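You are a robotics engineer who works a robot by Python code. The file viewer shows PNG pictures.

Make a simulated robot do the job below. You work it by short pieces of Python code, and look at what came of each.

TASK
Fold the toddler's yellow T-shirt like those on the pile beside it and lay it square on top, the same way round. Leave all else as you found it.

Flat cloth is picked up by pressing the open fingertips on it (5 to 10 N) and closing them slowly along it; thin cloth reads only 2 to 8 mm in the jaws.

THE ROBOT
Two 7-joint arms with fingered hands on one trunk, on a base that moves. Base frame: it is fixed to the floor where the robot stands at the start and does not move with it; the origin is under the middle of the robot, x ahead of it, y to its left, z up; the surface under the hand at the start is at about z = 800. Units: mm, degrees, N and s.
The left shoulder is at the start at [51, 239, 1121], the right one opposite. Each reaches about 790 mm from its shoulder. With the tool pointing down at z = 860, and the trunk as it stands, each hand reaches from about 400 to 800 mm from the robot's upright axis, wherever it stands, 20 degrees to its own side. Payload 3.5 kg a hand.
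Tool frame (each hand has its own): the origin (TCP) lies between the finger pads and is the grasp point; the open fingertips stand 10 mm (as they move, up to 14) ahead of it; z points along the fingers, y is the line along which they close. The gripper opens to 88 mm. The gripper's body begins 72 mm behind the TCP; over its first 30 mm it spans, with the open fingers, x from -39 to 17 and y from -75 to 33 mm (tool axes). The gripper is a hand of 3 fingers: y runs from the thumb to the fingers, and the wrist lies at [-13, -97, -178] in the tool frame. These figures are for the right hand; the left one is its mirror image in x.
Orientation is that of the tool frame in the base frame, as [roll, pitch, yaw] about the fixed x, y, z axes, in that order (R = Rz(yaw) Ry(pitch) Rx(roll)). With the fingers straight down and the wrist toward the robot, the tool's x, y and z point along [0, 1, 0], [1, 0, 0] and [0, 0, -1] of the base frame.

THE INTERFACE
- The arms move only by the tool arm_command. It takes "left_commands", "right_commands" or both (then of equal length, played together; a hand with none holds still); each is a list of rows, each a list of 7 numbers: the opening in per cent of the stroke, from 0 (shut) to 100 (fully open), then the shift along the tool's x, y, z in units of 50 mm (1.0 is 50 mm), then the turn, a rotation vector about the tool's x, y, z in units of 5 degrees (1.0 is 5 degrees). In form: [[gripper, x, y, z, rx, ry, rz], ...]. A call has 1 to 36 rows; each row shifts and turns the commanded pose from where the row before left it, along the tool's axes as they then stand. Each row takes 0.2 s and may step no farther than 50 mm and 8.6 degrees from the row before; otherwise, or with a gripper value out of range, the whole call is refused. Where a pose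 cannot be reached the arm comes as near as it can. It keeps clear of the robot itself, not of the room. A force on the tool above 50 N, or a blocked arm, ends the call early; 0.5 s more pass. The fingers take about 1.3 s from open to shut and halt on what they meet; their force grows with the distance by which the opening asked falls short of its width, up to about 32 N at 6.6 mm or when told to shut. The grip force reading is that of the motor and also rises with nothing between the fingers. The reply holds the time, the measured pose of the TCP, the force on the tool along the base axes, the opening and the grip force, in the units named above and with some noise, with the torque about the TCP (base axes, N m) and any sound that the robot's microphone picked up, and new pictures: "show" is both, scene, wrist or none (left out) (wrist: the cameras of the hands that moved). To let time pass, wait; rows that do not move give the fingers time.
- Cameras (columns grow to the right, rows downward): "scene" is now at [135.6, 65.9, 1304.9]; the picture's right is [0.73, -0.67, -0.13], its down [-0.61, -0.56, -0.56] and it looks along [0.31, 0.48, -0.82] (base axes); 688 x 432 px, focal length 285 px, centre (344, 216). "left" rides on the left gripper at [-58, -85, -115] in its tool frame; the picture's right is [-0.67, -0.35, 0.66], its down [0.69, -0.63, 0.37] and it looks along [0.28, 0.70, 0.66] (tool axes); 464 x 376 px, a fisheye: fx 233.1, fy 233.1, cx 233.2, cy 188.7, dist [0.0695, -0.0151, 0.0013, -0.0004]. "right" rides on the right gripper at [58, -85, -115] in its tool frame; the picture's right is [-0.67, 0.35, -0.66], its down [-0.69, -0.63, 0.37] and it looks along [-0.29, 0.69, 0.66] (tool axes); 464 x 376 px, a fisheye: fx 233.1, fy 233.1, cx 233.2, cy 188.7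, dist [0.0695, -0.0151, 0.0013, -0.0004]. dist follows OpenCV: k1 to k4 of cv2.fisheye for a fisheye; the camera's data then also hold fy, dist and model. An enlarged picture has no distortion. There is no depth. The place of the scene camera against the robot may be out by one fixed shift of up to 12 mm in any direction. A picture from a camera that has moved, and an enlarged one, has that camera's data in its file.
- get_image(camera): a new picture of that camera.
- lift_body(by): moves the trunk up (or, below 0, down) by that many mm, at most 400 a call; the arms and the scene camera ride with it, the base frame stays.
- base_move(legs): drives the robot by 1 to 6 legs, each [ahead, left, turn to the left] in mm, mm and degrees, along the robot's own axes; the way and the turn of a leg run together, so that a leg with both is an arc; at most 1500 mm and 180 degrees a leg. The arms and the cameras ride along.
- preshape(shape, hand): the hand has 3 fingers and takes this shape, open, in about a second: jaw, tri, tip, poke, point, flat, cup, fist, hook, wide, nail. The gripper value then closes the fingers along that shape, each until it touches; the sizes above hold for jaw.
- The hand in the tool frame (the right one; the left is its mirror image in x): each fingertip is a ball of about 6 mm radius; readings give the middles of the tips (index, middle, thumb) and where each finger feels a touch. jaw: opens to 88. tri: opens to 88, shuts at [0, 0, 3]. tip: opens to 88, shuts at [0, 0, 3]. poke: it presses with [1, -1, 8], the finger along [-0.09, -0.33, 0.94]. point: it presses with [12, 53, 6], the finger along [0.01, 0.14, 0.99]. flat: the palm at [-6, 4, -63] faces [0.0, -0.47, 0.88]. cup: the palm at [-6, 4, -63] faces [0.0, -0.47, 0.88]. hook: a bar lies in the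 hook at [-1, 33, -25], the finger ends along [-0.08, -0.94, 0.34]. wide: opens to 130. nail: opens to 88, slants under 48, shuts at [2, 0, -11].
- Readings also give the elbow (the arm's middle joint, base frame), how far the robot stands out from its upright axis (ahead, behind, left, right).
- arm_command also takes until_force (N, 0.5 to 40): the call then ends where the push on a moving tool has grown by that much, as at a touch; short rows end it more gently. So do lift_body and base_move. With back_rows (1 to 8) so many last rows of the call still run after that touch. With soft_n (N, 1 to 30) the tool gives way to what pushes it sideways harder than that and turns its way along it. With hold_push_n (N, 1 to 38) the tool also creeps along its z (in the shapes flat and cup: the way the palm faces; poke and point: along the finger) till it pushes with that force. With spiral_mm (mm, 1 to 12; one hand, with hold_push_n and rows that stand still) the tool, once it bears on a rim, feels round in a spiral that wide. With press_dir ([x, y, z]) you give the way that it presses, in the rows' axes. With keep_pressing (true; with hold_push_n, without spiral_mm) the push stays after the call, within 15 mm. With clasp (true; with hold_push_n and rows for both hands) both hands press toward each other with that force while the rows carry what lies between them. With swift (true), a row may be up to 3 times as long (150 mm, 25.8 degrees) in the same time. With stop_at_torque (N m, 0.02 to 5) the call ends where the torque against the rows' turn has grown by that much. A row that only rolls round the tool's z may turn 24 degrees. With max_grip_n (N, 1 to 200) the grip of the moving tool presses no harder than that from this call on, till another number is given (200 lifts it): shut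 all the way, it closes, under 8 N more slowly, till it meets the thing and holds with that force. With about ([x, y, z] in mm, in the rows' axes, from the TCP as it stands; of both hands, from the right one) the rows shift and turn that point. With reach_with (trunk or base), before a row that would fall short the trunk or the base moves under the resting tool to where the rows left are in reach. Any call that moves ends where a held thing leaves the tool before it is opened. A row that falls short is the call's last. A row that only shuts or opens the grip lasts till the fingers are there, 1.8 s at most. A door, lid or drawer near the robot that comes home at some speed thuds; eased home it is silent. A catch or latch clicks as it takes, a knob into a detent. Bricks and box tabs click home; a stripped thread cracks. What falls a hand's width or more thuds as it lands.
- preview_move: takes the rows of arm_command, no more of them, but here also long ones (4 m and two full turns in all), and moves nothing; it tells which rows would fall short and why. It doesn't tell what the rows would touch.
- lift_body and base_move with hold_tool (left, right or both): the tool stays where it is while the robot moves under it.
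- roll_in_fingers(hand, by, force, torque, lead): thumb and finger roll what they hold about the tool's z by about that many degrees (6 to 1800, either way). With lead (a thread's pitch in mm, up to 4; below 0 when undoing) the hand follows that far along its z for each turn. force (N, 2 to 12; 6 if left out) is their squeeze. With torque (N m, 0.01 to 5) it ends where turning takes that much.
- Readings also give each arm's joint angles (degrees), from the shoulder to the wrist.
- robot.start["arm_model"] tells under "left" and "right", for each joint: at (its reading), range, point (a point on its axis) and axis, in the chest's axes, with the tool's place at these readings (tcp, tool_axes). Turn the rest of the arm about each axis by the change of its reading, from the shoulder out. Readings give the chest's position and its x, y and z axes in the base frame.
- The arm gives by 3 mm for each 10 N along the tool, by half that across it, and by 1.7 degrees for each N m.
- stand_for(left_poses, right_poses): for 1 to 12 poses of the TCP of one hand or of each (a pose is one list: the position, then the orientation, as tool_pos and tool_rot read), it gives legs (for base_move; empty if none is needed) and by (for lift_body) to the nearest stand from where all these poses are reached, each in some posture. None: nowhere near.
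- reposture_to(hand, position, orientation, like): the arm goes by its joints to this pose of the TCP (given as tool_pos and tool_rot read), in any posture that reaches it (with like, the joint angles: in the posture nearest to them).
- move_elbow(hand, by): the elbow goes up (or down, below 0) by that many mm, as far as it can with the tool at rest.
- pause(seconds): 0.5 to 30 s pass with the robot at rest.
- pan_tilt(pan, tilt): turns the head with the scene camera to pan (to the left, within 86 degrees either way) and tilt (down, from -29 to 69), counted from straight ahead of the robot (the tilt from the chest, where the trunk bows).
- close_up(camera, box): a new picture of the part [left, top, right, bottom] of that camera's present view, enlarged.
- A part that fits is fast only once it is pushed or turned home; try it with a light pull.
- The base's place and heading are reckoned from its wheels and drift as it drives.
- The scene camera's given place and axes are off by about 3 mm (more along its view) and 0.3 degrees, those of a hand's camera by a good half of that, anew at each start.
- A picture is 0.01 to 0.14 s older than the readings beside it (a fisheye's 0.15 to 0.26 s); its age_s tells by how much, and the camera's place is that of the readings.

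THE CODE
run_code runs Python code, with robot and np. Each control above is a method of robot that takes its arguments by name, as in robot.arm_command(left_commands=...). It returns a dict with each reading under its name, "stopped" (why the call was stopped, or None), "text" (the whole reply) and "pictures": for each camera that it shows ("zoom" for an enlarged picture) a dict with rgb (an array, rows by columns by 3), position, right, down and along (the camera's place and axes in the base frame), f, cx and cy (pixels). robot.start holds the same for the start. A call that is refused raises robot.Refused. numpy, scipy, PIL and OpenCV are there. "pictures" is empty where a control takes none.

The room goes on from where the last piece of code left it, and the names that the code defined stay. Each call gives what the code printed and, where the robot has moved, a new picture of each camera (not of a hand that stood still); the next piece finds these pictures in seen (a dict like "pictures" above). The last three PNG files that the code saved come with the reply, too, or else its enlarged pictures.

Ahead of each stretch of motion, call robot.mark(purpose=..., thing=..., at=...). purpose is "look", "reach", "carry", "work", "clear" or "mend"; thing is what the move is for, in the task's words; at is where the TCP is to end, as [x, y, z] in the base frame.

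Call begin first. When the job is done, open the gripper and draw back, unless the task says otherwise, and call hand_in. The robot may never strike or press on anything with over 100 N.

Request:
begin()

```text
The code runs in /workdir/runs/start0.
t: 0.0
left_tool_pos: [328.5, 454.2, 920.2]
left_tool_rot: [-180.0, 0.1, 90.0]
left_wrist_force: [-0.5, 0.0, 0.7]
left_moment: [0.0, 0.0, -0.01]
left_width: 87.6
left_grip_force: 0.1
left_shape: jaw
left_fingertips: [[-5.8, 49.1, 1.1], [8.9, 50.7, 3.5], [0.8, -50.0, 1.1]]
left_joint angles: [-33.2, 65.2, 45.6, 132.7, 92.7, -78.1, 39.3]
left_elbow: [-46.6, 515.1, 1045.6]
right_tool_pos: [471.8, 67.6, 974.5]
right_tool_rot: [-179.9, 0.0, 90.0]
right_wrist_force: [0.4, 0.7, -0.8]
right_moment: [-0.02, 0.01, 0.01]
right_width: 87.6
right_grip_force: 0.2
right_shape: jaw
right_fingertips: [[4.7, 49.1, 2.0], [-8.9, 50.1, 2.9], [-0.1, -49.5, 0.9]]
right_joint angles: [121.6, 29.1, -94.7, 104.2, -134.7, 88.9, -99.6]
right_elbow: [365.1, -216.1, 1253.3]
trunk travel left (down, up): [-200.0, 255.0]
robot x, y, heading: [-0.7, 1.2, 0.1]
stands out: [537.0, 230.0, 582.0, 299.0]
chest position: [24.0, 1.7, 1121.1]
chest axes: [[0.9849, -0.0003, -0.1731], [0.0, 1.0, -0.0019], [0.1731, 0.0018, 0.9849]]
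head pan, tilt: [47.6, 48.9]
at 0 s; pictures: scene, right, left
```

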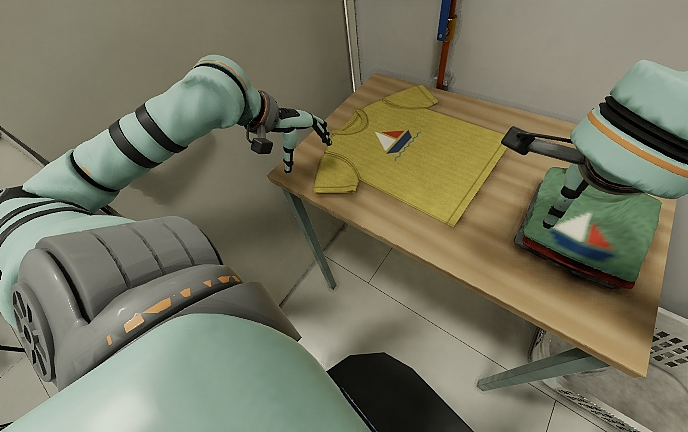

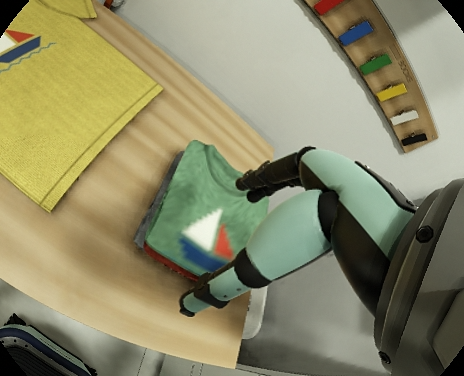

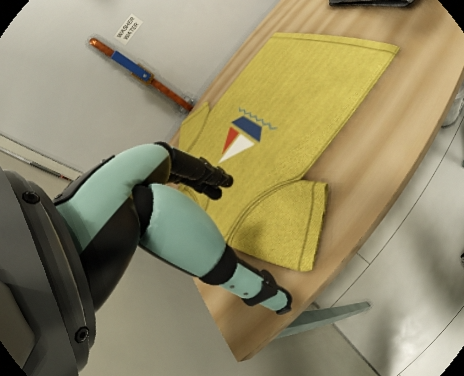

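```python
import numpy as np, cv2
from PIL import Image
print(robot.start.keys())
for k,v in robot.start['pictures'].items():
    print(k,{a:(b if a!='rgb' else b.shape) for a,b in v.items()})
print(robot.start['arm_model'])
z1=robot.close_up(camera='scene',box=[290,60,530,240])
z2=robot.close_up(camera='scene',box=[490,150,688,310])
z3=robot.close_up(camera='right',box=[120,120,290,300])
```

```text
dict_keys(['stopped', 'text', 't', 'left_tool_pos', 'left_tool_rot', 'left_wrist_force', 'left_moment', 'left_width', 'left_grip_force', 'left_shape', 'left_fingertips', 'left_joint angles', 'left_elbow', 'right_tool_pos', 'right_tool_rot', 'right_wrist_force', 'right_moment', 'right_width', 'right_grip_force', 'right_shape', 'right_fingertips', 'right_joint angles', 'right_elbow', 'trunk travel left (down, up)', 'robot x, y, heading', 'stands out', 'chest position', 'chest axes', 'head pan, tilt', 'pictures', 'arm_model'])
scene {'position': array([ 135.6,   65.9, 1304.9]), 'right': array([ 0.727 , -0.6749, -0.1265]), 'down': array([-0.6144, -0.5571, -0.5587]), 'along': array([ 0.3066,  0.4839, -0.8196]), 'f': 284.7, 'cx': 344.0, 'cy': 216.0, 'age_s': 0.028, 'rgb': (432, 688, 3)}
right {'position': array([ 389.5,  124.9, 1091.2]), 'right': array([ 0.3504, -0.669 ,  0.6555]), 'down': array([-0.6304, -0.686 , -0.3631]), 'along': array([ 0.6927, -0.286 , -0.6621]), 'f': 233.1, 'cx': 233.2, 'cy': 188.7, 'fy': 233.1, 'dist': array([ 0.0695, -0.0151,  0.0013, -0.0004]), 'model': 'fisheye', 'age_s': 0.189, 'rgb': (376, 464, 3)}
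left {'position': array([ 243.2,  396.2, 1037.1]), 'right': array([-0.3497, -0.6706, -0.6543]), 'down': array([-0.63  ,  0.6852, -0.3655]), 'along': array([ 0.6933,  0.2845, -0.662 ]), 'f': 233.1, 'cx': 233.2, 'cy': 188.7, 'fy': 233.1, 'dist': array([ 0.0695, -0.0151,  0.0013, -0.0004]), 'model': 'fisheye', 'age_s': 0.223, 'rgb': (376, 464, 3)}
{'left': {'at': [-33.2, 65.15, 45.6, 132.73, 92.71, -78.09, 39.29], 'range': [[-66.0, 170.0], [-23.0, 147.0], [-147.0, 147.0], [2.0, 144.0], [-164.0, 164.0], [-164.0, 164.0], [-172.0, 172.0]], 'point': [[37.2, 170.9, 1.2], [26.3, 237.4, 4.4], [-6.8, 316.5, -24.1], [-58.7, 513.7, -84.6], [32.2, 516.0, -54.2], [205.5, 463.2, 16.3], [245.8, 463.3, -21.2]], 'axis': [[0.001, -0.9548, -0.2973], [0.8379, 0.163, -0.5208], [0.3662, -0.8756, 0.315], [0.3155, -0.2017, -0.9272], [-0.8915, 0.2718, -0.3625], [-0.74, -0.6697, -0.062], [-0.7318, -0.0013, 0.6815]], 'slides': [False, False, False, False, False, False, False], 'tcp': [331.9, 450.8, -142.0], 'tool_axes': [[0.0004, 1.0, 0.0023], [0.9847, -0.0008, 0.1743], [0.1743, 0.0022, -0.9847]]}, 'right': {'at': [121.57, 29.08, -94.7, 104.24, -134.69, 88.87, -99.64], 'range': [[-66.0, 170.0], [-23.0, 147.0], [-147.0, 147.0], [2.0, 144.0], [-164.0, 164.0], [-164.0, 164.0], [-172.0, 172.0]], 'point': [[37.3, -175.1, 0.5], [54.2, -233.5, 29.5], [129.4, -237.7, 79.3], [311.2, -220.2, 188.5], [336.7, -130.2, 167.6], [338.0, 49.8, 94.1], [378.2, 49.9, 56.6]], 'axis': [[-0.0004, -0.9559, 0.2938], [0.5254, -0.2501, -0.8132], [0.8325, -0.0463, 0.5521], [-0.5093, 0.3286, 0.7954], [0.0068, 0.9257, -0.3781], [-0.2163, 0.1477, -0.9651], [0.7315, 0.0024, -0.6818]], 'slides': [False, False, False, False, False, False, False], 'tcp': [464.3, 63.0, -64.1], 'tool_axes': [[-0.0005, 1.0, 0.0029], [0.9848, 0.0, 0.1739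], [0.1739, 0.003, -0.9848]]}}
at 0 s; pictures: 002_zoom.png, 003_zoom.png, 004_zoom.png
```

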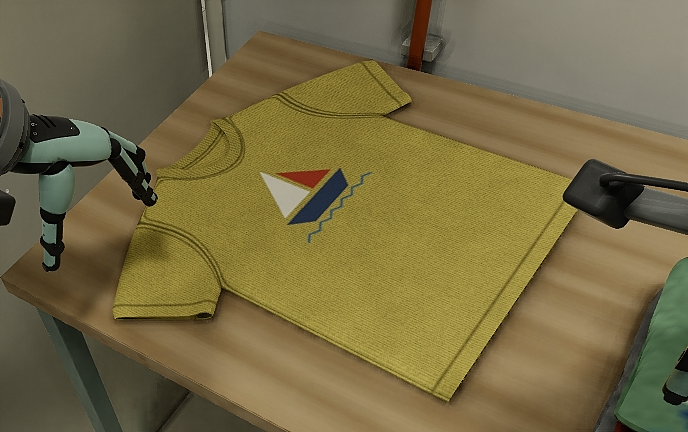

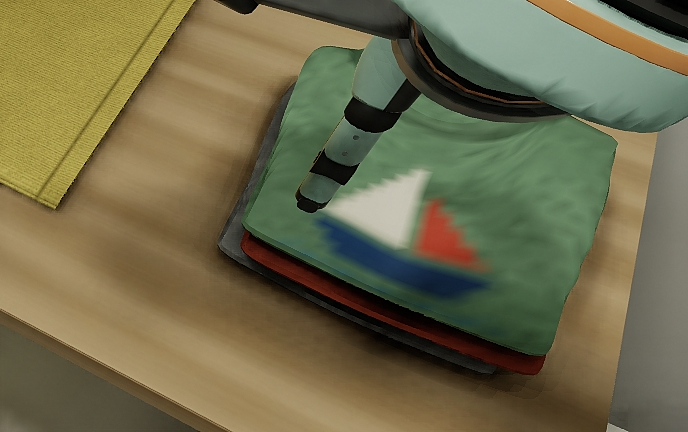

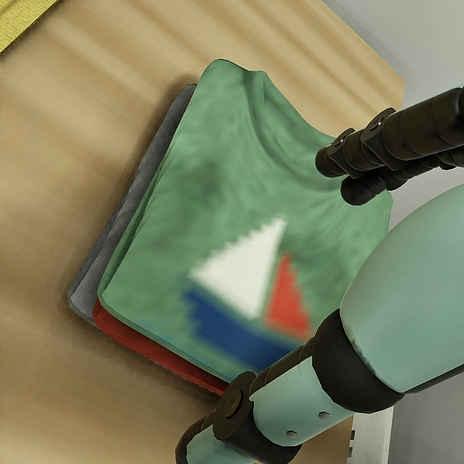

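```python
import numpy as np, cv2
from PIL import Image, ImageDraw
from scipy.spatial.transform import Rotation as Rot
def proj(c,P):
    P=np.asarray(P,float); d=P-np.array(c['position'])
    x=d@np.array(c['right']); y=d@np.array(c['down']); z=d@np.array(c['along'])
    if c.get('model')=='fisheye':
        r=np.hypot(x,y); th=np.arctan2(r,z); k=c['dist']
        td=th*(1+k[0]*th**2+k[1]*th**4+k[2]*th**6+k[3]*th**8)
        s=td/np.maximum(r,1e-9)
        return np.stack([c['cx']+c['f']*x*s,c['cy']+c['fy']*y*s],-1)
    z=np.where(z>1,z,1e-3)
    return np.stack([c['cx']+c['f']*x/z,c['cy']+c['f']*y/z],-1)
def ray(c,u,v):
    x=(u-c['cx'])/c['f']; y=(v-c['cy'])/c.get('fy',c['f'])
    if c.get('model')=='fisheye':
        td=np.hypot(x,y); th=td; k=c['dist']
        for i in range(30):
            th=td/(1+k[0]*th**2+k[1]*th**4+k[2]*th**6+k[3]*th**8)
        s=np.sin(th)/max(td,1e-9); d=np.array([x*s,y*s,np.cos(th)])
    else: d=np.array([x,y,1.])
    D=d[0]*np.array(c['right'])+d[1]*np.array(c['down'])+d[2]*np.array(c['along'])
    return D/np.linalg.norm(D)
def onz(c,u,v,z=800):
    D=ray(c,u,v); p=np.array(c['position']); return p+D*(z-p[2])/D[2]
def tri(*obs):
    A=np.zeros((3,3));b=np.zeros(3)
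    for c,u,v in obs:
        D=ray(c,u,v);M=np.eye(3)-np.outer(D,D);A+=M;b+=M@np.array(c['position'])
    P=np.linalg.solve(A,b)
    return P,[float(np.linalg.norm(np.cross(P-np.array(c['position']),ray(c,u,v)))) for c,u,v in obs]
def top(c,z=800,xr=(250,950),yr=(-200,800),s=1.0,name=None,grid=50):
    xs=np.arange(xr[1],xr[0],-1/s); ys=np.arange(yr[1],yr[0],-1/s)
    X,Y=np.meshgrid(xs,ys,indexing='ij')
    uv=proj(c,np.stack([X,Y,np.full_like(X,z)],-1)).astype(np.float32)
    im=cv2.remap(c['rgb'],uv[...,0]-0.5,uv[...,1]-0.5,cv2.INTER_CUBIC)
    im=np.ascontiguousarray(im)
    if grid:
        ov=im.copy()
        for x in range(int(np.ceil(xr[0]/grid))*grid,int(xr[1])+1,grid):
            r=int(round((xr[1]-x)*s)); cv2.line(ov,(0,r),(im.shape[1],r),(0,255,255),1)
        for y in range(int(np.ceil(yr[0]/grid))*grid,int(yr[1])+1,grid):
            cc=int(round((yr[1]-y)*s)); cv2.line(ov,(cc,0),(cc,im.shape[0]),(0,255,255),1)
        im=cv2.addWeighted(im,0.75,ov,0.25,0)
        for x in range(int(np.ceil(xr[0]/grid))*grid,int(xr[1])+1,grid):
            r=int(round((xr[1]-x)*s)); cv2.putText(im,str(x),(0,r-2),0,0.35,(255,255,255),1)
        for y in range(int(np.ceil(yr[0]/grid))*grid,int(yr[1])+1,grid):
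            cc=int(round((yr[1]-y)*s)); cv2.putText(im,str(y),(cc+1,10),0,0.35,(255,255,255),1)
    if name: Image.fromarray(im).save(name)
    return im
P0=robot.start['pictures']
top(P0['scene'],name='a.png');top(P0['left'],name='b.png');top(P0['right'],name='c.png')
print(z1['pictures']['zoom'].keys())
```

```text
dict_keys(['position', 'right', 'down', 'along', 'f', 'cx', 'cy', 'age_s', 'rgb'])
at 0 s; pictures: a.png, b.png, c.png
```

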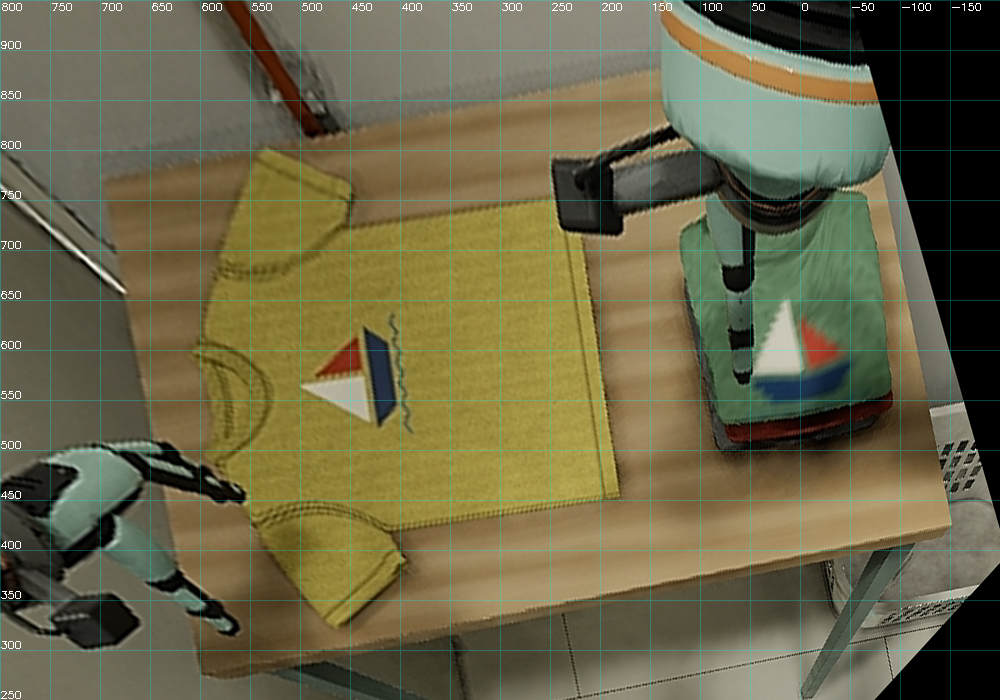

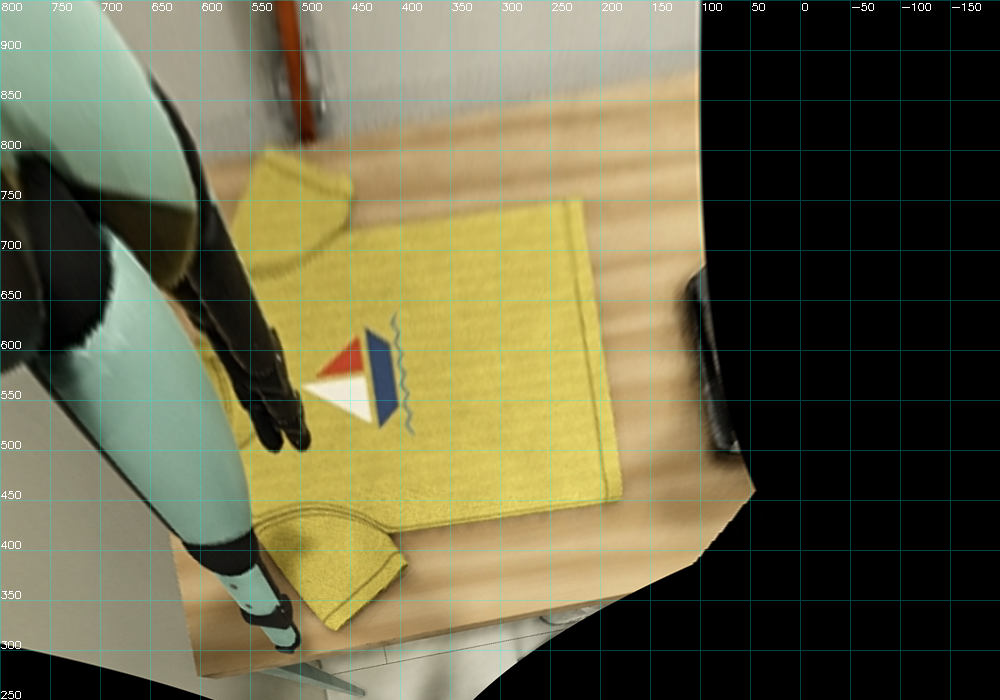

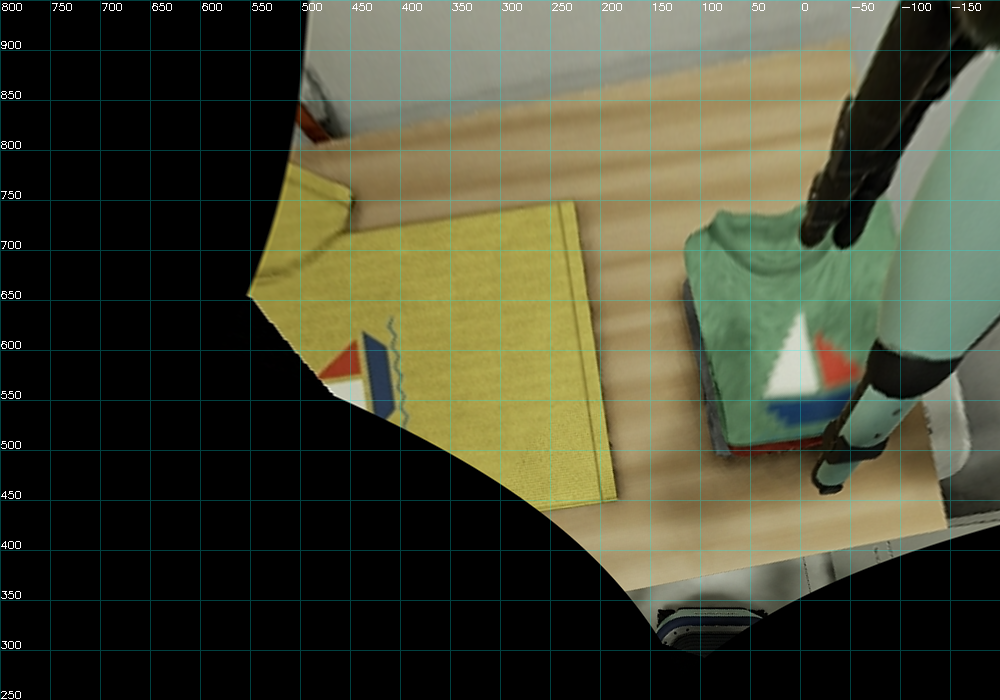

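```python
za=robot.close_up(camera='scene',box=[505,215,645,303])['pictures']['zoom']
zb=robot.close_up(camera='right',box=[125,135,225,235])['pictures']['zoom']
zc=robot.close_up(camera='left',box=[320,0,430,60])['pictures']['zoom']
Z1=z1['pictures']['zoom'];Z2=z2['pictures']['zoom'];Z3=z3['pictures']['zoom']
print('mast',tri((Z2,428,169),(Z3,283,219)))
print('corner near-left',tri((Z2,243,228),(Z3,100,297)))
print('corner far-left',tri((Z2,318,48),(Z3,213,60)))
print('white sail left',tri((Z2,325,210),(Z3,192,274)))
print('hem corner near',tri((P0['scene'],451,227),(P0['right'],50,212),(P0['left'],400,47)))
print('hem corner far',tri((P0['right'],164,88),(P0['left'],276,33)))
```

```text
mast (array([598.4099194 ,  19.35525088, 850.08365148]), [2.687322228679988, 2.6873222286799834])
corner near-left (array([489.95921629,  78.55156252, 845.74423635]), [1.685622255540473, 1.6856222555405254])
corner far-left (array([665.47041681, 116.52168297, 840.05411528]), [3.1675990701479, 3.167599070147876])
white sail left (array([524.69859569,  50.37709716, 855.80534286]), [2.6201588971197913, 2.6201588971196954])
hem corner near (array([448.96865022, 182.63094832, 804.54285759]), [0.8326211650487239, 1.4171532399546545, 1.3533856117813774])
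hem corner far (array([741.2040626 , 224.22840467, 805.51472755]), [2.579498781802737, 2.5794987818029163])
at 0 s; pictures: 005_zoom.png, 006_zoom.png, 007_zoom.png
```

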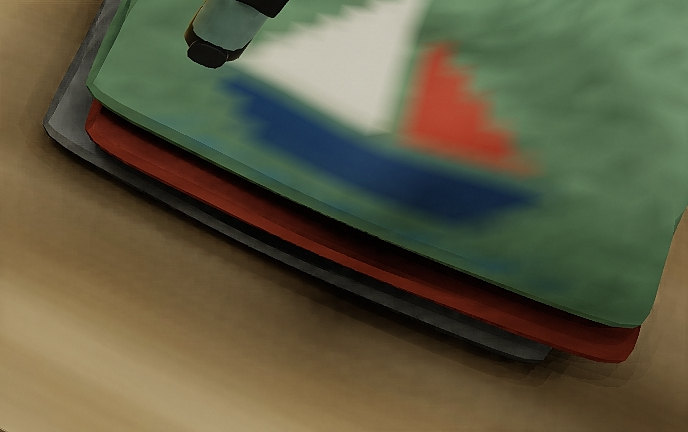

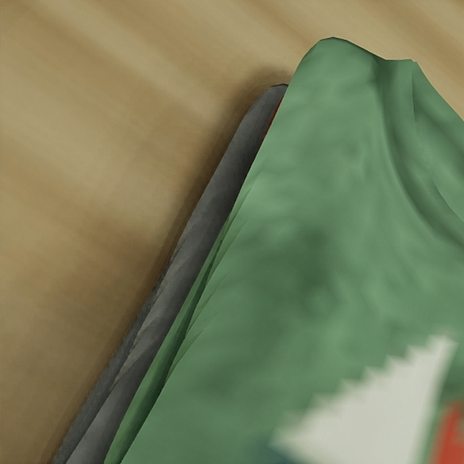

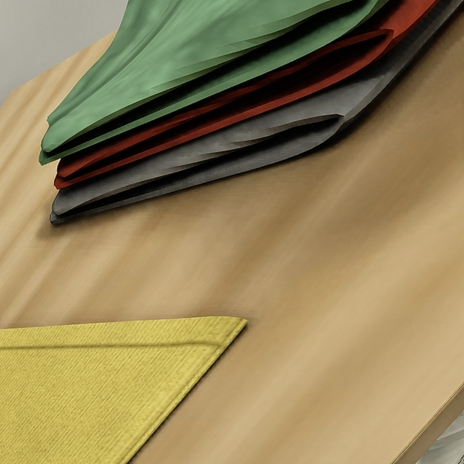

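```python
a=top(Z2,z=846,xr=(440,740),yr=(-110,160),s=2,grid=20)
b=top(P0['right'],z=846,xr=(440,740),yr=(-110,160),s=2,grid=20)
Image.fromarray(np.hstack([a,b])).save('a.png')
top(Z1,z=803,xr=(290,830),yr=(150,660),s=2,grid=20,name='b.png');
top(P0['left'],z=803,xr=(290,830),yr=(150,660),s=2,grid=20,name='c.png');
```

```text
at 0 s; pictures: a.png, b.png, c.png
```

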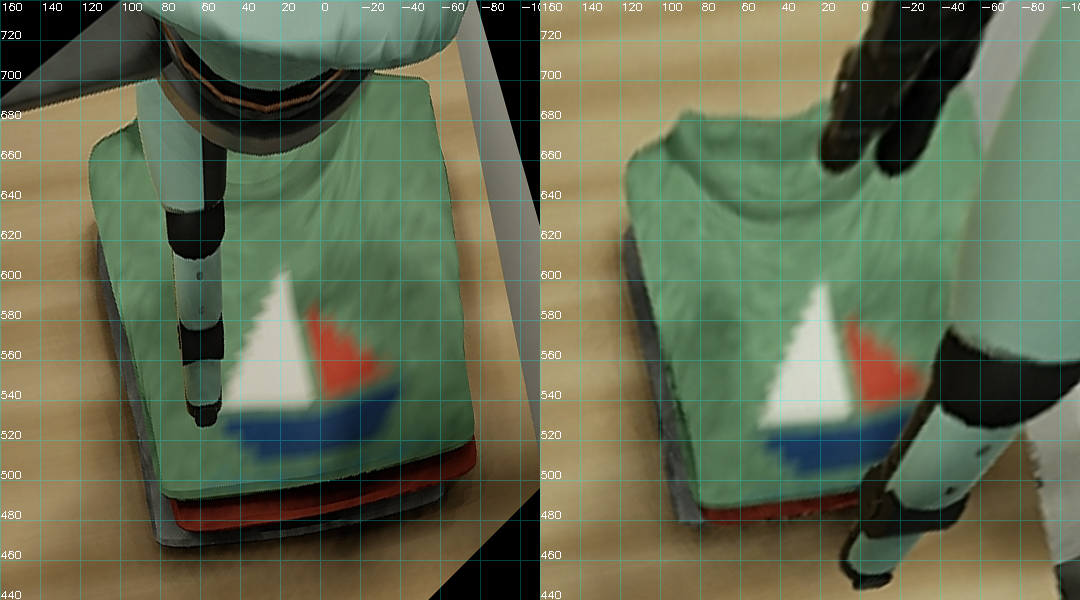

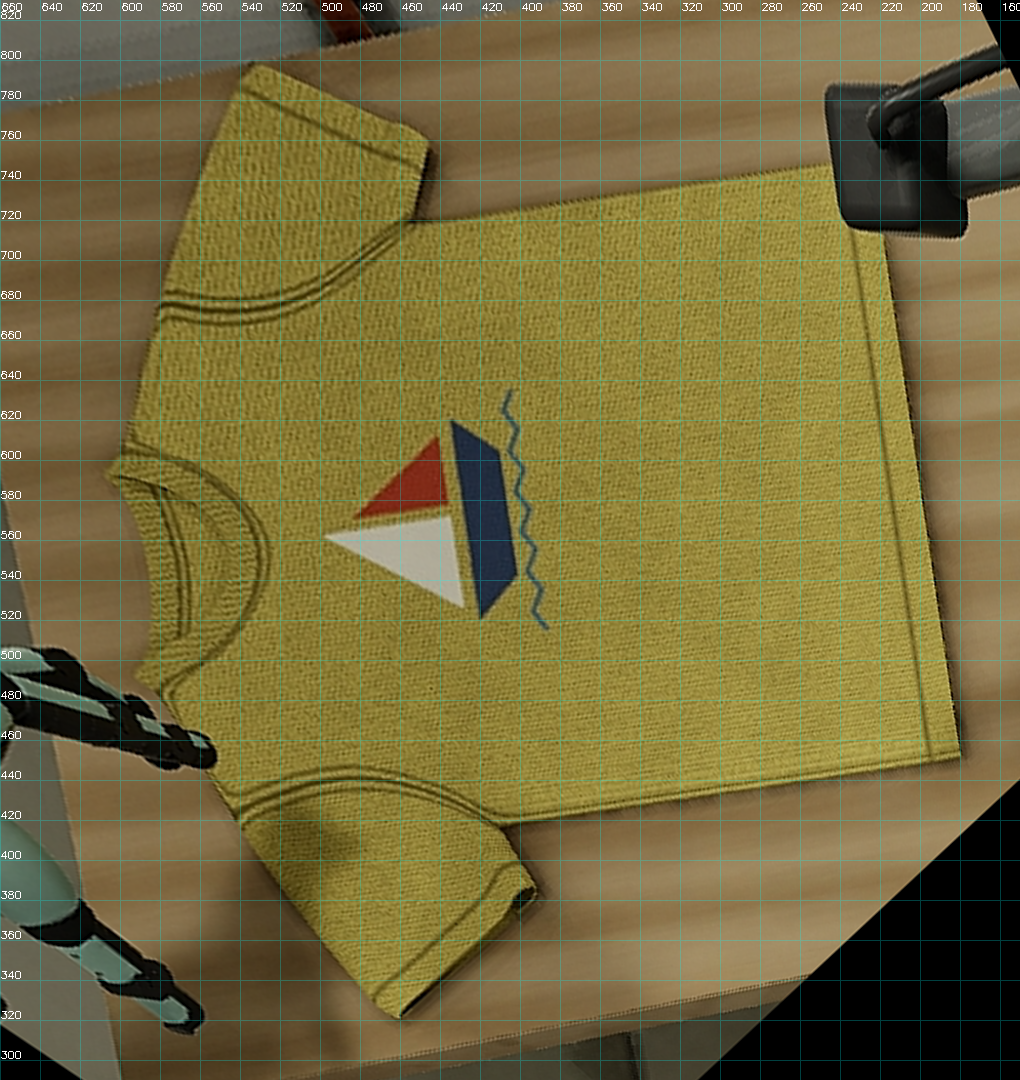

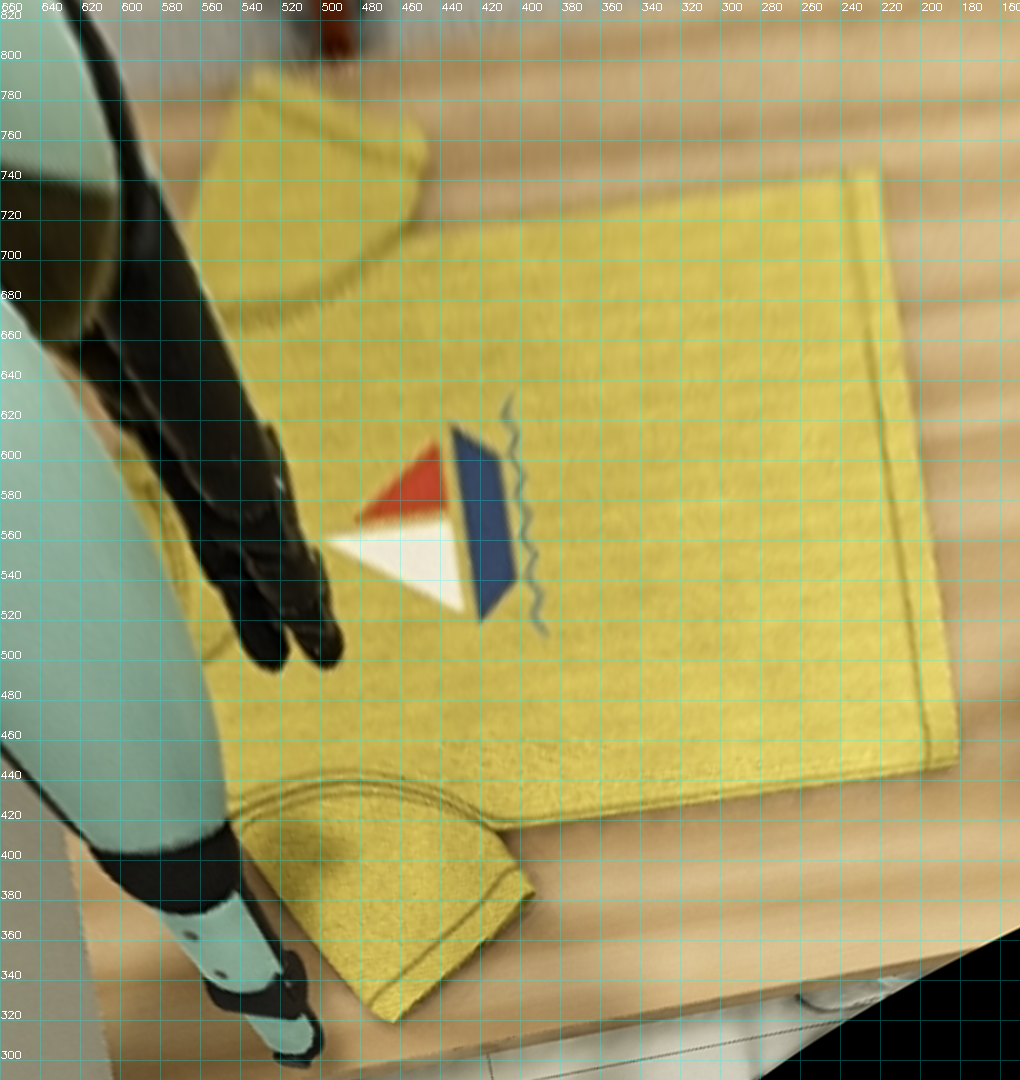

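```python
robot.close_up(camera='left',box=[270,170,350,280])
robot.close_up(camera='right',box=[20,150,100,230])
robot.close_up(camera='scene',box=[305,95,415,200])
S=P0['scene']
for n,uv in dict(wall1=(280,305),wall2=(345,228),legL=(332,289),legR=(478,387),base1=(327,370),base2=(385,353),base3=(415,370),base4=(470,428),basket=(535,335),basket2=(528,380)).items():
    print(n,onz(S,*uv,z=0).round(),onz(S,*uv,z=250).round())
```

```text
wall1 [ 70. 689.   0.] [ 82. 570. 250.]
wall2 [574. 774.   0.] [490. 639. 250.]
legL [297. 569.   0.] [266. 473. 250.]
legR [ 436. -115.    0.] [379. -80. 250.]
base1 [ 55. 327.   0.] [ 70. 277. 250.]
base2 [272. 206.   0.] [246. 179. 250.]
base3 [312.  82.   0.] [278.  79. 250.]
base4 [ 308. -166.    0.] [ 275. -122.  250.]
basket [ 752. -165.    0.] [ 634. -121.  250.]
basket2 [ 586. -226.    0.] [ 500. -170.  250.]
at 0 s; pictures: 008_zoom.png, 009_zoom.png, 010_zoom.png
```

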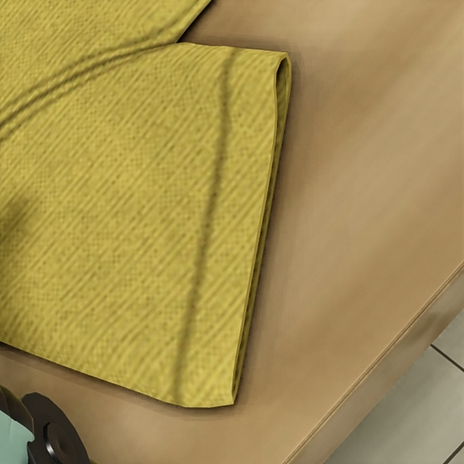

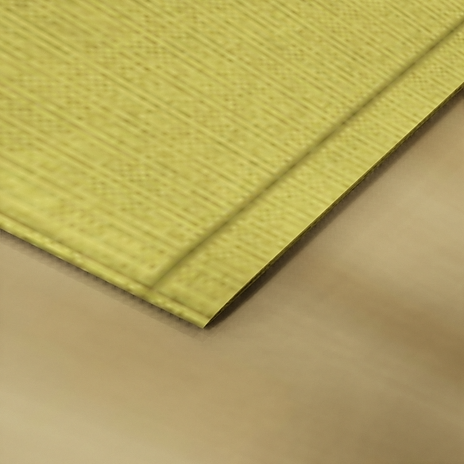

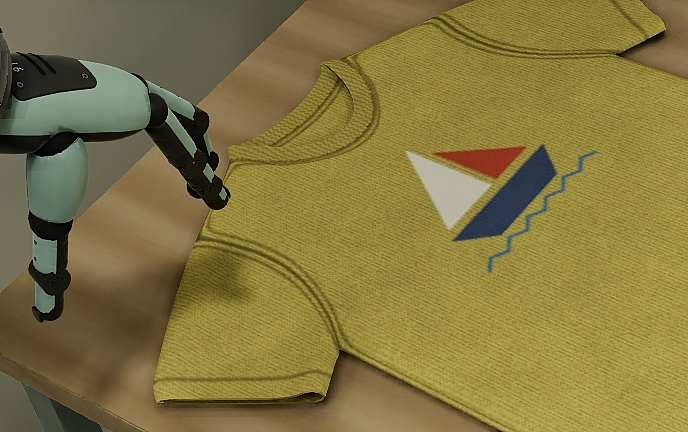

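```python
robot.mark(purpose='look',thing='floor and wall beside the table',at=[328,454,920])
r=robot.pan_tilt(pan=86,tilt=40)
S1=r['pictures']['scene']
print(r['text'])
top(S1,z=0,xr=(-900,900),yr=(-200,1300),s=0.5,grid=100,name='a.png');
```

```text
t: 1.4
left_tool_pos: [328.9, 454.5, 920.4]
left_tool_rot: [-180.0, 0.1, 89.9]
left_wrist_force: [0.0, 0.6, 0.5]
left_moment: [0.01, -0.02, -0.02]
left_width: 87.6
left_grip_force: 0.1
left_shape: jaw
left_fingertips: [[-5.8, 49.1, 1.1], [8.9, 50.7, 3.5], [0.8, -50.0, 1.1]]
left_joint angles: [-33.2, 65.3, 45.6, 132.6, 92.9, -78.1, 39.3]
left_elbow: [-46.6, 515.1, 1045.6]
right_tool_pos: [472.0, 67.4, 974.2]
right_tool_rot: [-179.9, 0.1, 90.0]
right_wrist_force: [-1.0, 1.1, -0.4]
right_moment: [0.0, -0.03, 0.01]
right_width: 87.6
right_grip_force: 0.1
right_shape: jaw
right_fingertips: [[4.7, 49.1, 2.0], [-8.9, 50.1, 2.9], [-0.1, -49.5, 0.9]]
right_joint angles: [121.6, 29.1, -94.7, 104.2, -134.6, 88.9, -99.7]
right_elbow: [365.1, -216.1, 1253.3]
trunk travel left (down, up): [-200.0, 255.0]
robot x, y, heading: [-0.7, 1.2, 0.1]
stands out: [537.0, 230.0, 583.0, 299.0]
chest position: [24.0, 1.7, 1121.1]
chest axes: [[0.9849, -0.0003, -0.1731], [0.0, 1.0, -0.0019], [0.1731, 0.0018, 0.9849]]
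head pan, tilt: [86.0, 40.0]
at 1 s; pictures: scene, a.png
```

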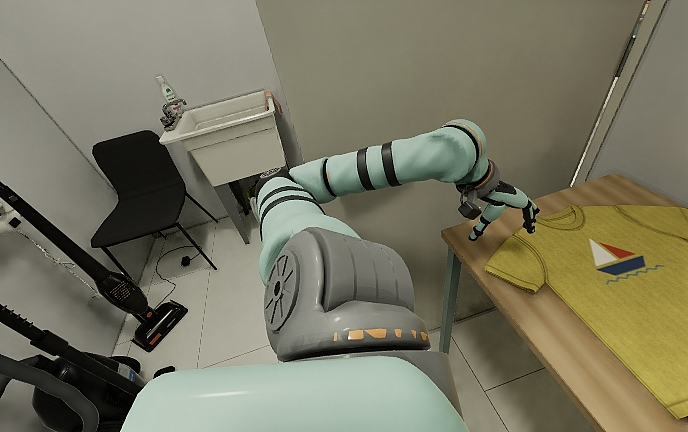

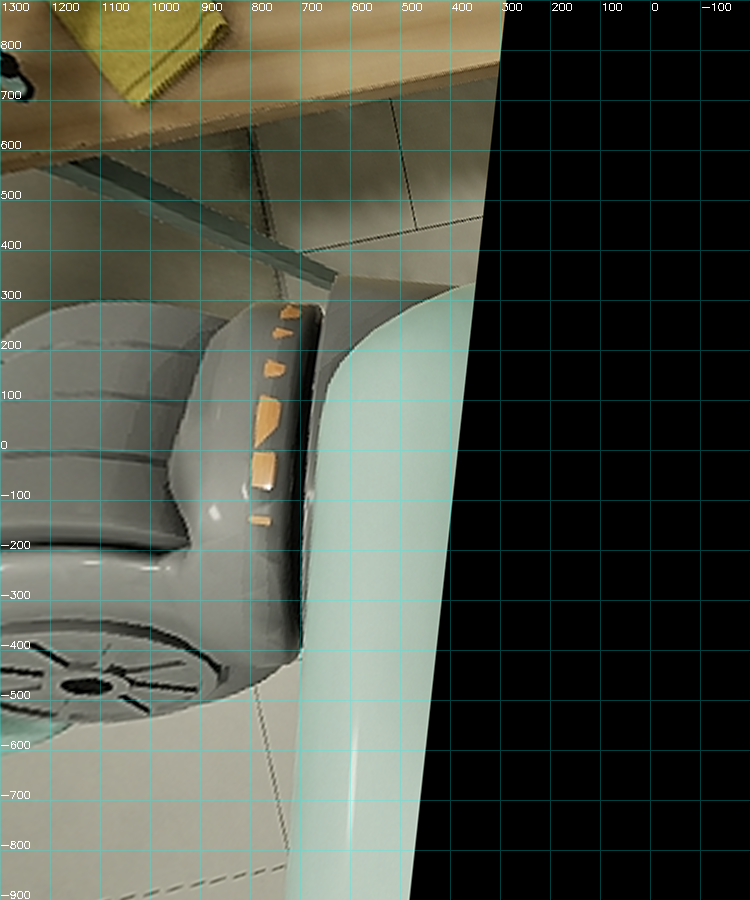

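```python
for uv in [(430,331),(497,308),(470,318)]: print(onz(S1,*uv,z=0).round())
th=np.radians(11.2); Aa=np.array([np.cos(th),np.sin(th),0]); Bb=np.array([-np.sin(th),np.cos(th),0]); O=np.array([275,600,0.])
def tf(p): 
    p=np.asarray(p,float); return np.array([(p-O)@Aa,(p-O)@Bb,p[2]])
def ft(a,b,z): return O+a*Aa+b*Bb+np.array([0,0,z])
for uv in [(430,331),(497,308),(470,318)]: print(tf(onz(S1,*uv,z=0)).round())
def onwall(c,u,v,b=125):
    D=ray(c,u,v);p=np.array(c['position']);t=(b-(p-O)@Bb)/(D@Bb);return p+t*D
for uv in [(255,0),(275,80),(300,165),(645,10),(575,180)]: print(onwall(S1,*uv).round(),tf(onwall(S1,*uv)).round())
print('pipe',tri((S,441,85),(P0['left'],190,107)),tri((S,443,35),(P0['left'],145,77)))
# shirt frame
ph=np.radians(7.8); U=np.array([np.cos(ph),np.sin(ph),0]); V=np.array([-np.sin(ph),np.cos(ph),0]); H=np.array([597,202,0.])
def sp(u,v,z=800): return H+u*U+v*V+np.array([0,0,z])
def pose(p,yaw): return [float(x) for x in p]+[180,0,90+yaw]
L=[pose(sp(82,360,803),8),pose(sp(-82,360,803),8),pose(sp(-76,360,970),8),pose(sp(76,360,970),8)]
R=[pose(sp(82,20,803),8),pose(sp(-82,20,803),8),pose(sp(-76,20,970),8),pose(sp(76,20,970),8)]
print(L,R)
print(robot.stand_for(left_poses=L,right_poses=R))
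print(robot.preview_move(left_commands=[[100,1,2,1,0,0,0]]))
```

```text
[309. 739.   0.]
[647. 800.   0.]
[508. 771.   0.]
[ 60. 129.   0.]
[403. 124.   0.]
[261. 123.   0.]
[ -17.  670. 1317.] [-273.  125. 1317.]
[ -25.  668. 1198.] [-281.  125. 1198.]
[ -28.  667. 1017.] [-284.  125. 1017.]
[ 790.  829. 1145.] [ 550.  125. 1145.]
[796. 831. 685.] [556. 125. 685.]
pipe (array([838.7599345 , 494.52387912, 795.95874387]), [0.1684226051665494, 0.16842260516643406]) (array([807.80378192, 492.85988648, 945.19359167]), [0.02257687670966772, 0.022576876709482264])
[[629.3837168423088, 569.7978995093326, 803.0, 180, 0, 98], [466.90107100499205, 547.5405456301067, 803.0, 180, 0, 98], [472.8455580478207, 548.3548390647126, 970.0, 180, 0, 98], [623.4392297994801, 568.9836060747268, 970.0, 180, 0, 98]] [[675.5270114699723, 232.94363374904182, 803.0, 180, 0, 98], [513.0443656326555, 210.68627986981593, 803.0, 180, 0, 98], [518.9888526754842, 211.50057330442175, 970.0, 180, 0, 98], [669.5825244271437, 232.129340314436, 970.0, 180, 0, 98]]
{'stopped': None, 'text': 'legs: [[150.0, 150.0, 0.0]]\nby: 0.0', 'legs': [[150.0, 150.0, 0.0]], 'by': 0.0, 'pictures': {}}
{'stopped': None, 'text': 'every row is in reach\nleft fingertips at the last pose, as now bent (base frame): [[477.0, 498.0, 871.0], [478.0, 512.0, 870.0], [378.0, 503.0, 872.0]]', 'every row is in reach': '', 'left fingertips at the last pose, as now bent (base frame)': [[477.0, 498.0, 871.0], [478.0, 512.0, 870.0], [378.0, 503.0, 872.0]], 'pictures': {}}
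at 1 s; pictures: scene
```

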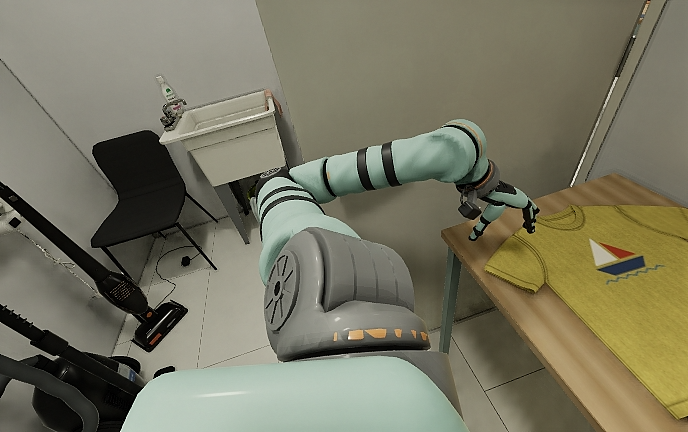

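```python
AM=robot.start['arm_model']
def rotv(ax,a):
    x,y,z=ax;K=np.array([[0,-z,y],[z,0,-x],[-y,x,0]]);return np.eye(3)+np.sin(a)*K+(1-np.cos(a))*K@K
def fk(h,q):
    m=AM[h];R=np.eye(3);t=np.zeros(3);pts=[];axs=[]
    for i in range(7):
        p=np.array(m['point'][i]);ax=np.array(m['axis'][i]);ax=ax/np.linalg.norm(ax)
        pts.append(R@p+t);axs.append(R@ax)
        Ri=rotv(ax,np.radians(q[i]-m['at'][i]))
        t=t+R@(p-Ri@p);R=R@Ri
    return R@np.array(m['tcp'])+t,R@np.array(m['tool_axes']).T,np.array(pts),np.array(axs)
CH0=np.array(robot.start['chest axes']).T
def chest(x,y,hd,dz=0):
    Rz=rotv([0,0,1],np.radians(hd));return np.array([x,y,0])+Rz@np.array([24.7,0.5,1121.1+dz]),Rz@CH0
def ik(h,q0,p,R,ch,it=60,lim=3):
    cp,cR=ch;p=cR.T@(np.array(p)-cp);R=cR.T@R;q=np.array(q0,float);rg=np.array(AM[h]['range'])
    for k in range(it):
        t,Rc,pts,axs=fk(h,q)
        e=np.r_[p-t,200*Rot.from_matrix(R@Rc.T).as_rotvec()]
        if np.linalg.norm(e)<0.3:break
        J=np.vstack([np.cross(axs,t-pts).T,200*axs.T])
        free=np.ones(7,bool)
        for _ in range(3):
            Jf=J*free
            dq=np.degrees(Jf.T@np.linalg.solve(Jf@Jf.T+100*np.eye(6),e))
            bad=((q<=rg[:,0]+lim)&(dq<0))|((q>=rg[:,1]-lim)&(dq>0))
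            if not bad.any():break
            free&=~bad
        dq*=min(1,10/max(1e-6,abs(dq).max()));q=np.clip(q+dq,rg[:,0]+lim,rg[:,1]-lim)
    return q,np.linalg.norm(e),(cR@pts.T).T+cp
def RT(yaw,tilt=0,roll=0):
    # yaw: heading of tool y in base; tilt>0: fingers point forward (along heading); roll about heading
    R0=Rot.from_euler('xyz',[180,0,90],degrees=True).as_matrix()
    return rotv([0,0,1],np.radians(yaw))@rotv([1,0,0],np.radians(roll))@rotv([0,1,0],np.radians(-tilt))@R0
qL0=robot.start['left_joint angles'];qR0=robot.start['right_joint angles']
print(ik('left',qL0,robot.start['left_tool_pos'],RT(0),chest(-.7,1.2,0.1)))
def track(h,q,poses,ch,n=6):
    out=[]
    t,Rc,_,_=fk(h,q);p0=ch[1]@t+ch[0];R0=ch[1]@Rc
    for p,R in poses:
        rv=Rot.from_matrix(R@R0.T).as_rotvec()
        for s in np.linspace(0,1,n+1)[1:]:
            q,e,pts=ik(h,q,p0+s*(np.array(p)-p0),Rot.from_rotvec(rv*s).as_matrix()@R0,ch)
        out.append((q,e,pts));p0=np.array(p);R0=R
    return out
for (a,b,hd) in [(-300,-480,0),(-300,-500,10),(-280,-480,10),(-320,-450,5)]:
    P=ft(a,b,0);ch=chest(P[0],P[1],11.2+hd);print('stand',a,b,hd,P.round())
    for h,q,v in (('left',qL0,365),('right',qR0,20)):
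        ps=[(sp(82,v,805),RT(8)),(sp(-90,v,980),RT(8)),(sp(90,v,810),RT(8,-20)),(sp(-82,v,805),RT(8)),(sp(85,v,960),RT(8)),(sp(-90,v,810),RT(8,35))]
        for q,e,pts in track(h,q,ps,ch): print(h,q.round(),round(e,1),tf(pts[3]).round(),tf(pts[5]).round())
```

```text
(array([-32.57374879,  65.42110535,  44.62431346, 131.99013354,
        92.27775909, -77.69809922,  38.93774761]), np.float64(0.04141302043224799), array([[  60.54677269,  172.69815694, 1115.51785   ],
       [  50.41032858,  239.22442757, 1120.28779042],
       [  13.45411362,  318.5185508 , 1097.67068814],
       [ -46.67172067,  515.9513849 , 1046.21102851],
       [  48.21774089,  518.71354113, 1059.64780506],
       [ 231.60661567,  466.90083879, 1098.04908542],
       [ 264.75030659,  466.93927864, 1054.09654635]]))
stand -300 -480 0 [74. 71.  0.]
left [ 46.  51. -24.  69.  70. -67.  27.] 0.0 [-40. -46. 981.] [246. -75. 983.]
left [ 15.  89.   5. 117.  97. -78.  53.] 0.2 [-182.   57. 1114.] [  74.  -65. 1158.]
left [ 67.  43. -34.  37.  84. -85.  20.] 0.0 [  36. -107. 1034.] [ 321.  -80. 1010.]
left [ 14.  74. -17. 110.  67. -59.  48.] 0.0 [-181.   42. 1024.] [ 82. -66. 983.]
left [ 60.  63. -27.  76.  87. -84.  38.] 0.0 [ -23.  -22. 1064.] [ 249.  -76. 1138.]
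left [-10.  51.   2. 115.  18. -23.  43.] 0.3 [-291.   -8.  931.] [-10. -61. 900.]
right [  97.   14. -101.   60. -139.   66. -110.] 0.1 [  81. -665. 1100.] [ 224. -445.  983.]
right [ 123.   30.  -95.  109. -135.   93.  -95.] 0.0 [  60. -703. 1262.] [  52. -435. 1158.]
right [  95.   -4.  -91.   11. -109.   74. -161.] 1.4 [  47. -579. 1070.] [ 297. -450. 1010.]
right [  95.  -20.  -95.    5. -124.   91. -154.] 130.7 [  -4. -514. 1054.] [ 217. -345.  983.]
right [ 112.  -20. -144.    5.  -86.   88. -146.] 93.9 [   3. -507. 1106.] [ 218. -317. 1105.]
right [  94.  -20. -144.    5.  -88.   73. -134.] 213.5 [ 1.000e+00 -5.310e+02  1.029e+03] [ 221. -361.  958.]
stand -300 -500 10 [78. 51.  0.]
left [ 62.  38. -30.  50.  71. -63.  15.] 0.0 [-41. -91. 996.] [246. -75. 983.]
left [ 44.  74. -17. 108.  96. -89.  50.] 0.0 [-181.   33. 1069.] [  74.  -65. 1158.]
left [ 80.  29. -39.  18.  81. -76.   8.] 20.6 [  29. -177. 1073.] [ 295.  -89. 1011.]
left [ 33.  64. -29. 100.  71. -64.  40.] 0.0 [-194.   14.  996.] [ 82. -66. 983.]
left [ 74.  48. -34.  59.  84. -82.  28.] 0.1 [ -30.  -64. 1072.] [ 249.  -76. 1138.]
left [  7.  52. -11. 107.  27. -22.  35.] 0.1 [-294.  -20.  924.] [-10. -61. 900.]
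right [  97.   27. -103.   73. -142.   70. -101.] 0.0 [ 124. -678. 1117.] [ 224. -445.  983.]
right [ 123.   38.  -97.  115. -136.   97.  -90.] 0.0 [  96. -696. 1268.] [  52. -435. 1158.]
right [  95.   22.  -95.   49. -115.   73. -136.] 0.1 [ 118. -654. 1100.] [ 299. -449. 1010.]
right [ 105.   25. -109.  106. -155.   89.  -75.] 0.0 [ 121. -659. 1152.] [  60. -435.  983.]
right [ 114.   36. -101.   80. -129.   78. -113.] 0.0 [ 114. -697. 1219.] [ 227. -445. 1138.]
right [ 122.   -9. -136.  106. -161.  108.  -43.] 0.1 [  30. -497. 1173.] [ -32. -430.  900.]
stand -280 -480 10 [94. 75.  0.]
left [ 57.  40. -31.  62.  68. -66.  25.] 0.1 [-41. -56. 983.] [246. -75. 983.]
left [ 42.  76. -16. 115.  96. -89.  55.] 0.0 [-172.   56. 1073.] [  74.  -65. 1158.]
left [ 82.  25. -38.  11.  82. -76.   6.] 1.5 [  48. -156. 1068.] [ 319.  -80. 1010.]
left [ 75.  33.   9.   5.  69. -91. -17.] 146.7 [  17.  -91. 1056.] [250.  49. 960.]
left [ 96.  29.   6.   5.  51. -85.  -0.] 55.4 [  50. -143. 1158.] [ 321.  -48. 1152.]
left [ 48.  35.   7.   5. 158. -96. -86.] 169.9 [-68. -57. 948.] [ 77. 110. 765.]
right [  98.   32. -105.   82. -146.   71.  -96.] 0.0 [ 146. -681. 1128.] [ 224. -445.  983.]
right [ 123.   41.  -97.  122. -137.   99.  -87.] 0.0 [ 114. -690. 1274.] [  52. -435. 1158.]
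right [  95.   29.  -97.   62. -117.   72. -128.] 0.0 [ 145. -669. 1113.] [ 299. -449. 1010.]
right [ 104.   27. -110.  113. -158.   92.  -73.] 0.0 [ 142. -651. 1155.] [  60. -435.  983.]
right [ 114.   41. -101.   89. -131.   79. -109.] 0.0 [ 132. -701. 1228.] [ 227. -445. 1138.]
right [ 124.  -11. -137.  111. -160.  110.  -38.] 0.0 [  40. -469. 1175.] [ -32. -430.  900.]
stand -320 -450 5 [48. 96.  0.]
left [ 58.  40. -30.  58.  67. -65.  26.] 0.2 [-40. -50. 988.] [246. -76. 983.]
left [ 43.  75. -16. 114.  94. -92.  60.] 0.0 [-162.   73. 1070.] [  74.  -65. 1158.]
left [ 83.  26. -37.   7.  80. -74.   7.] 11.3 [  27. -132. 1059.] [ 306.  -84. 1011.]
left [ 75.  33.   9.   5.  65. -89. -12.] 143.4 [  11.  -88. 1059.] [255.  32. 966.]
left [ 96.  30.   6.   5.  47. -81.   2.] 47.8 [  36. -135. 1158.] [ 312.  -56. 1151.]
left [ 48.  35.   8.   5. 159. -91. -89.] 172.7 [-74. -48. 946.] [ 84. 106. 761.]
right [  96.   26. -102.   68. -140.   64. -107.] 0.1 [  86. -662. 1110.] [ 224. -445.  983.]
right [ 121.   41.  -98.  116. -136.   92.  -95.] 0.0 [  58. -701. 1265.] [  52. -435. 1158.]
right [  94.   16.  -94.   37. -110.   72. -149.] 0.0 [  78. -615. 1090.] [ 299. -449. 1010.]
right [ 104.   29. -110.  107. -156.   84.  -79.] 0.0 [  87. -665. 1153.] [  60. -435.  983.]
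right [ 113.   35. -101.   76. -126.   73. -119.] 0.0 [  77. -679. 1213.] [ 227. -445. 1138.]
right [ 126.  -11. -143.  108. -160.   98.  -32.] 0.0 [  -5. -464. 1184.] [ -32. -430.  900.]
at 1 s; pictures: none, as the robot has not moved
```

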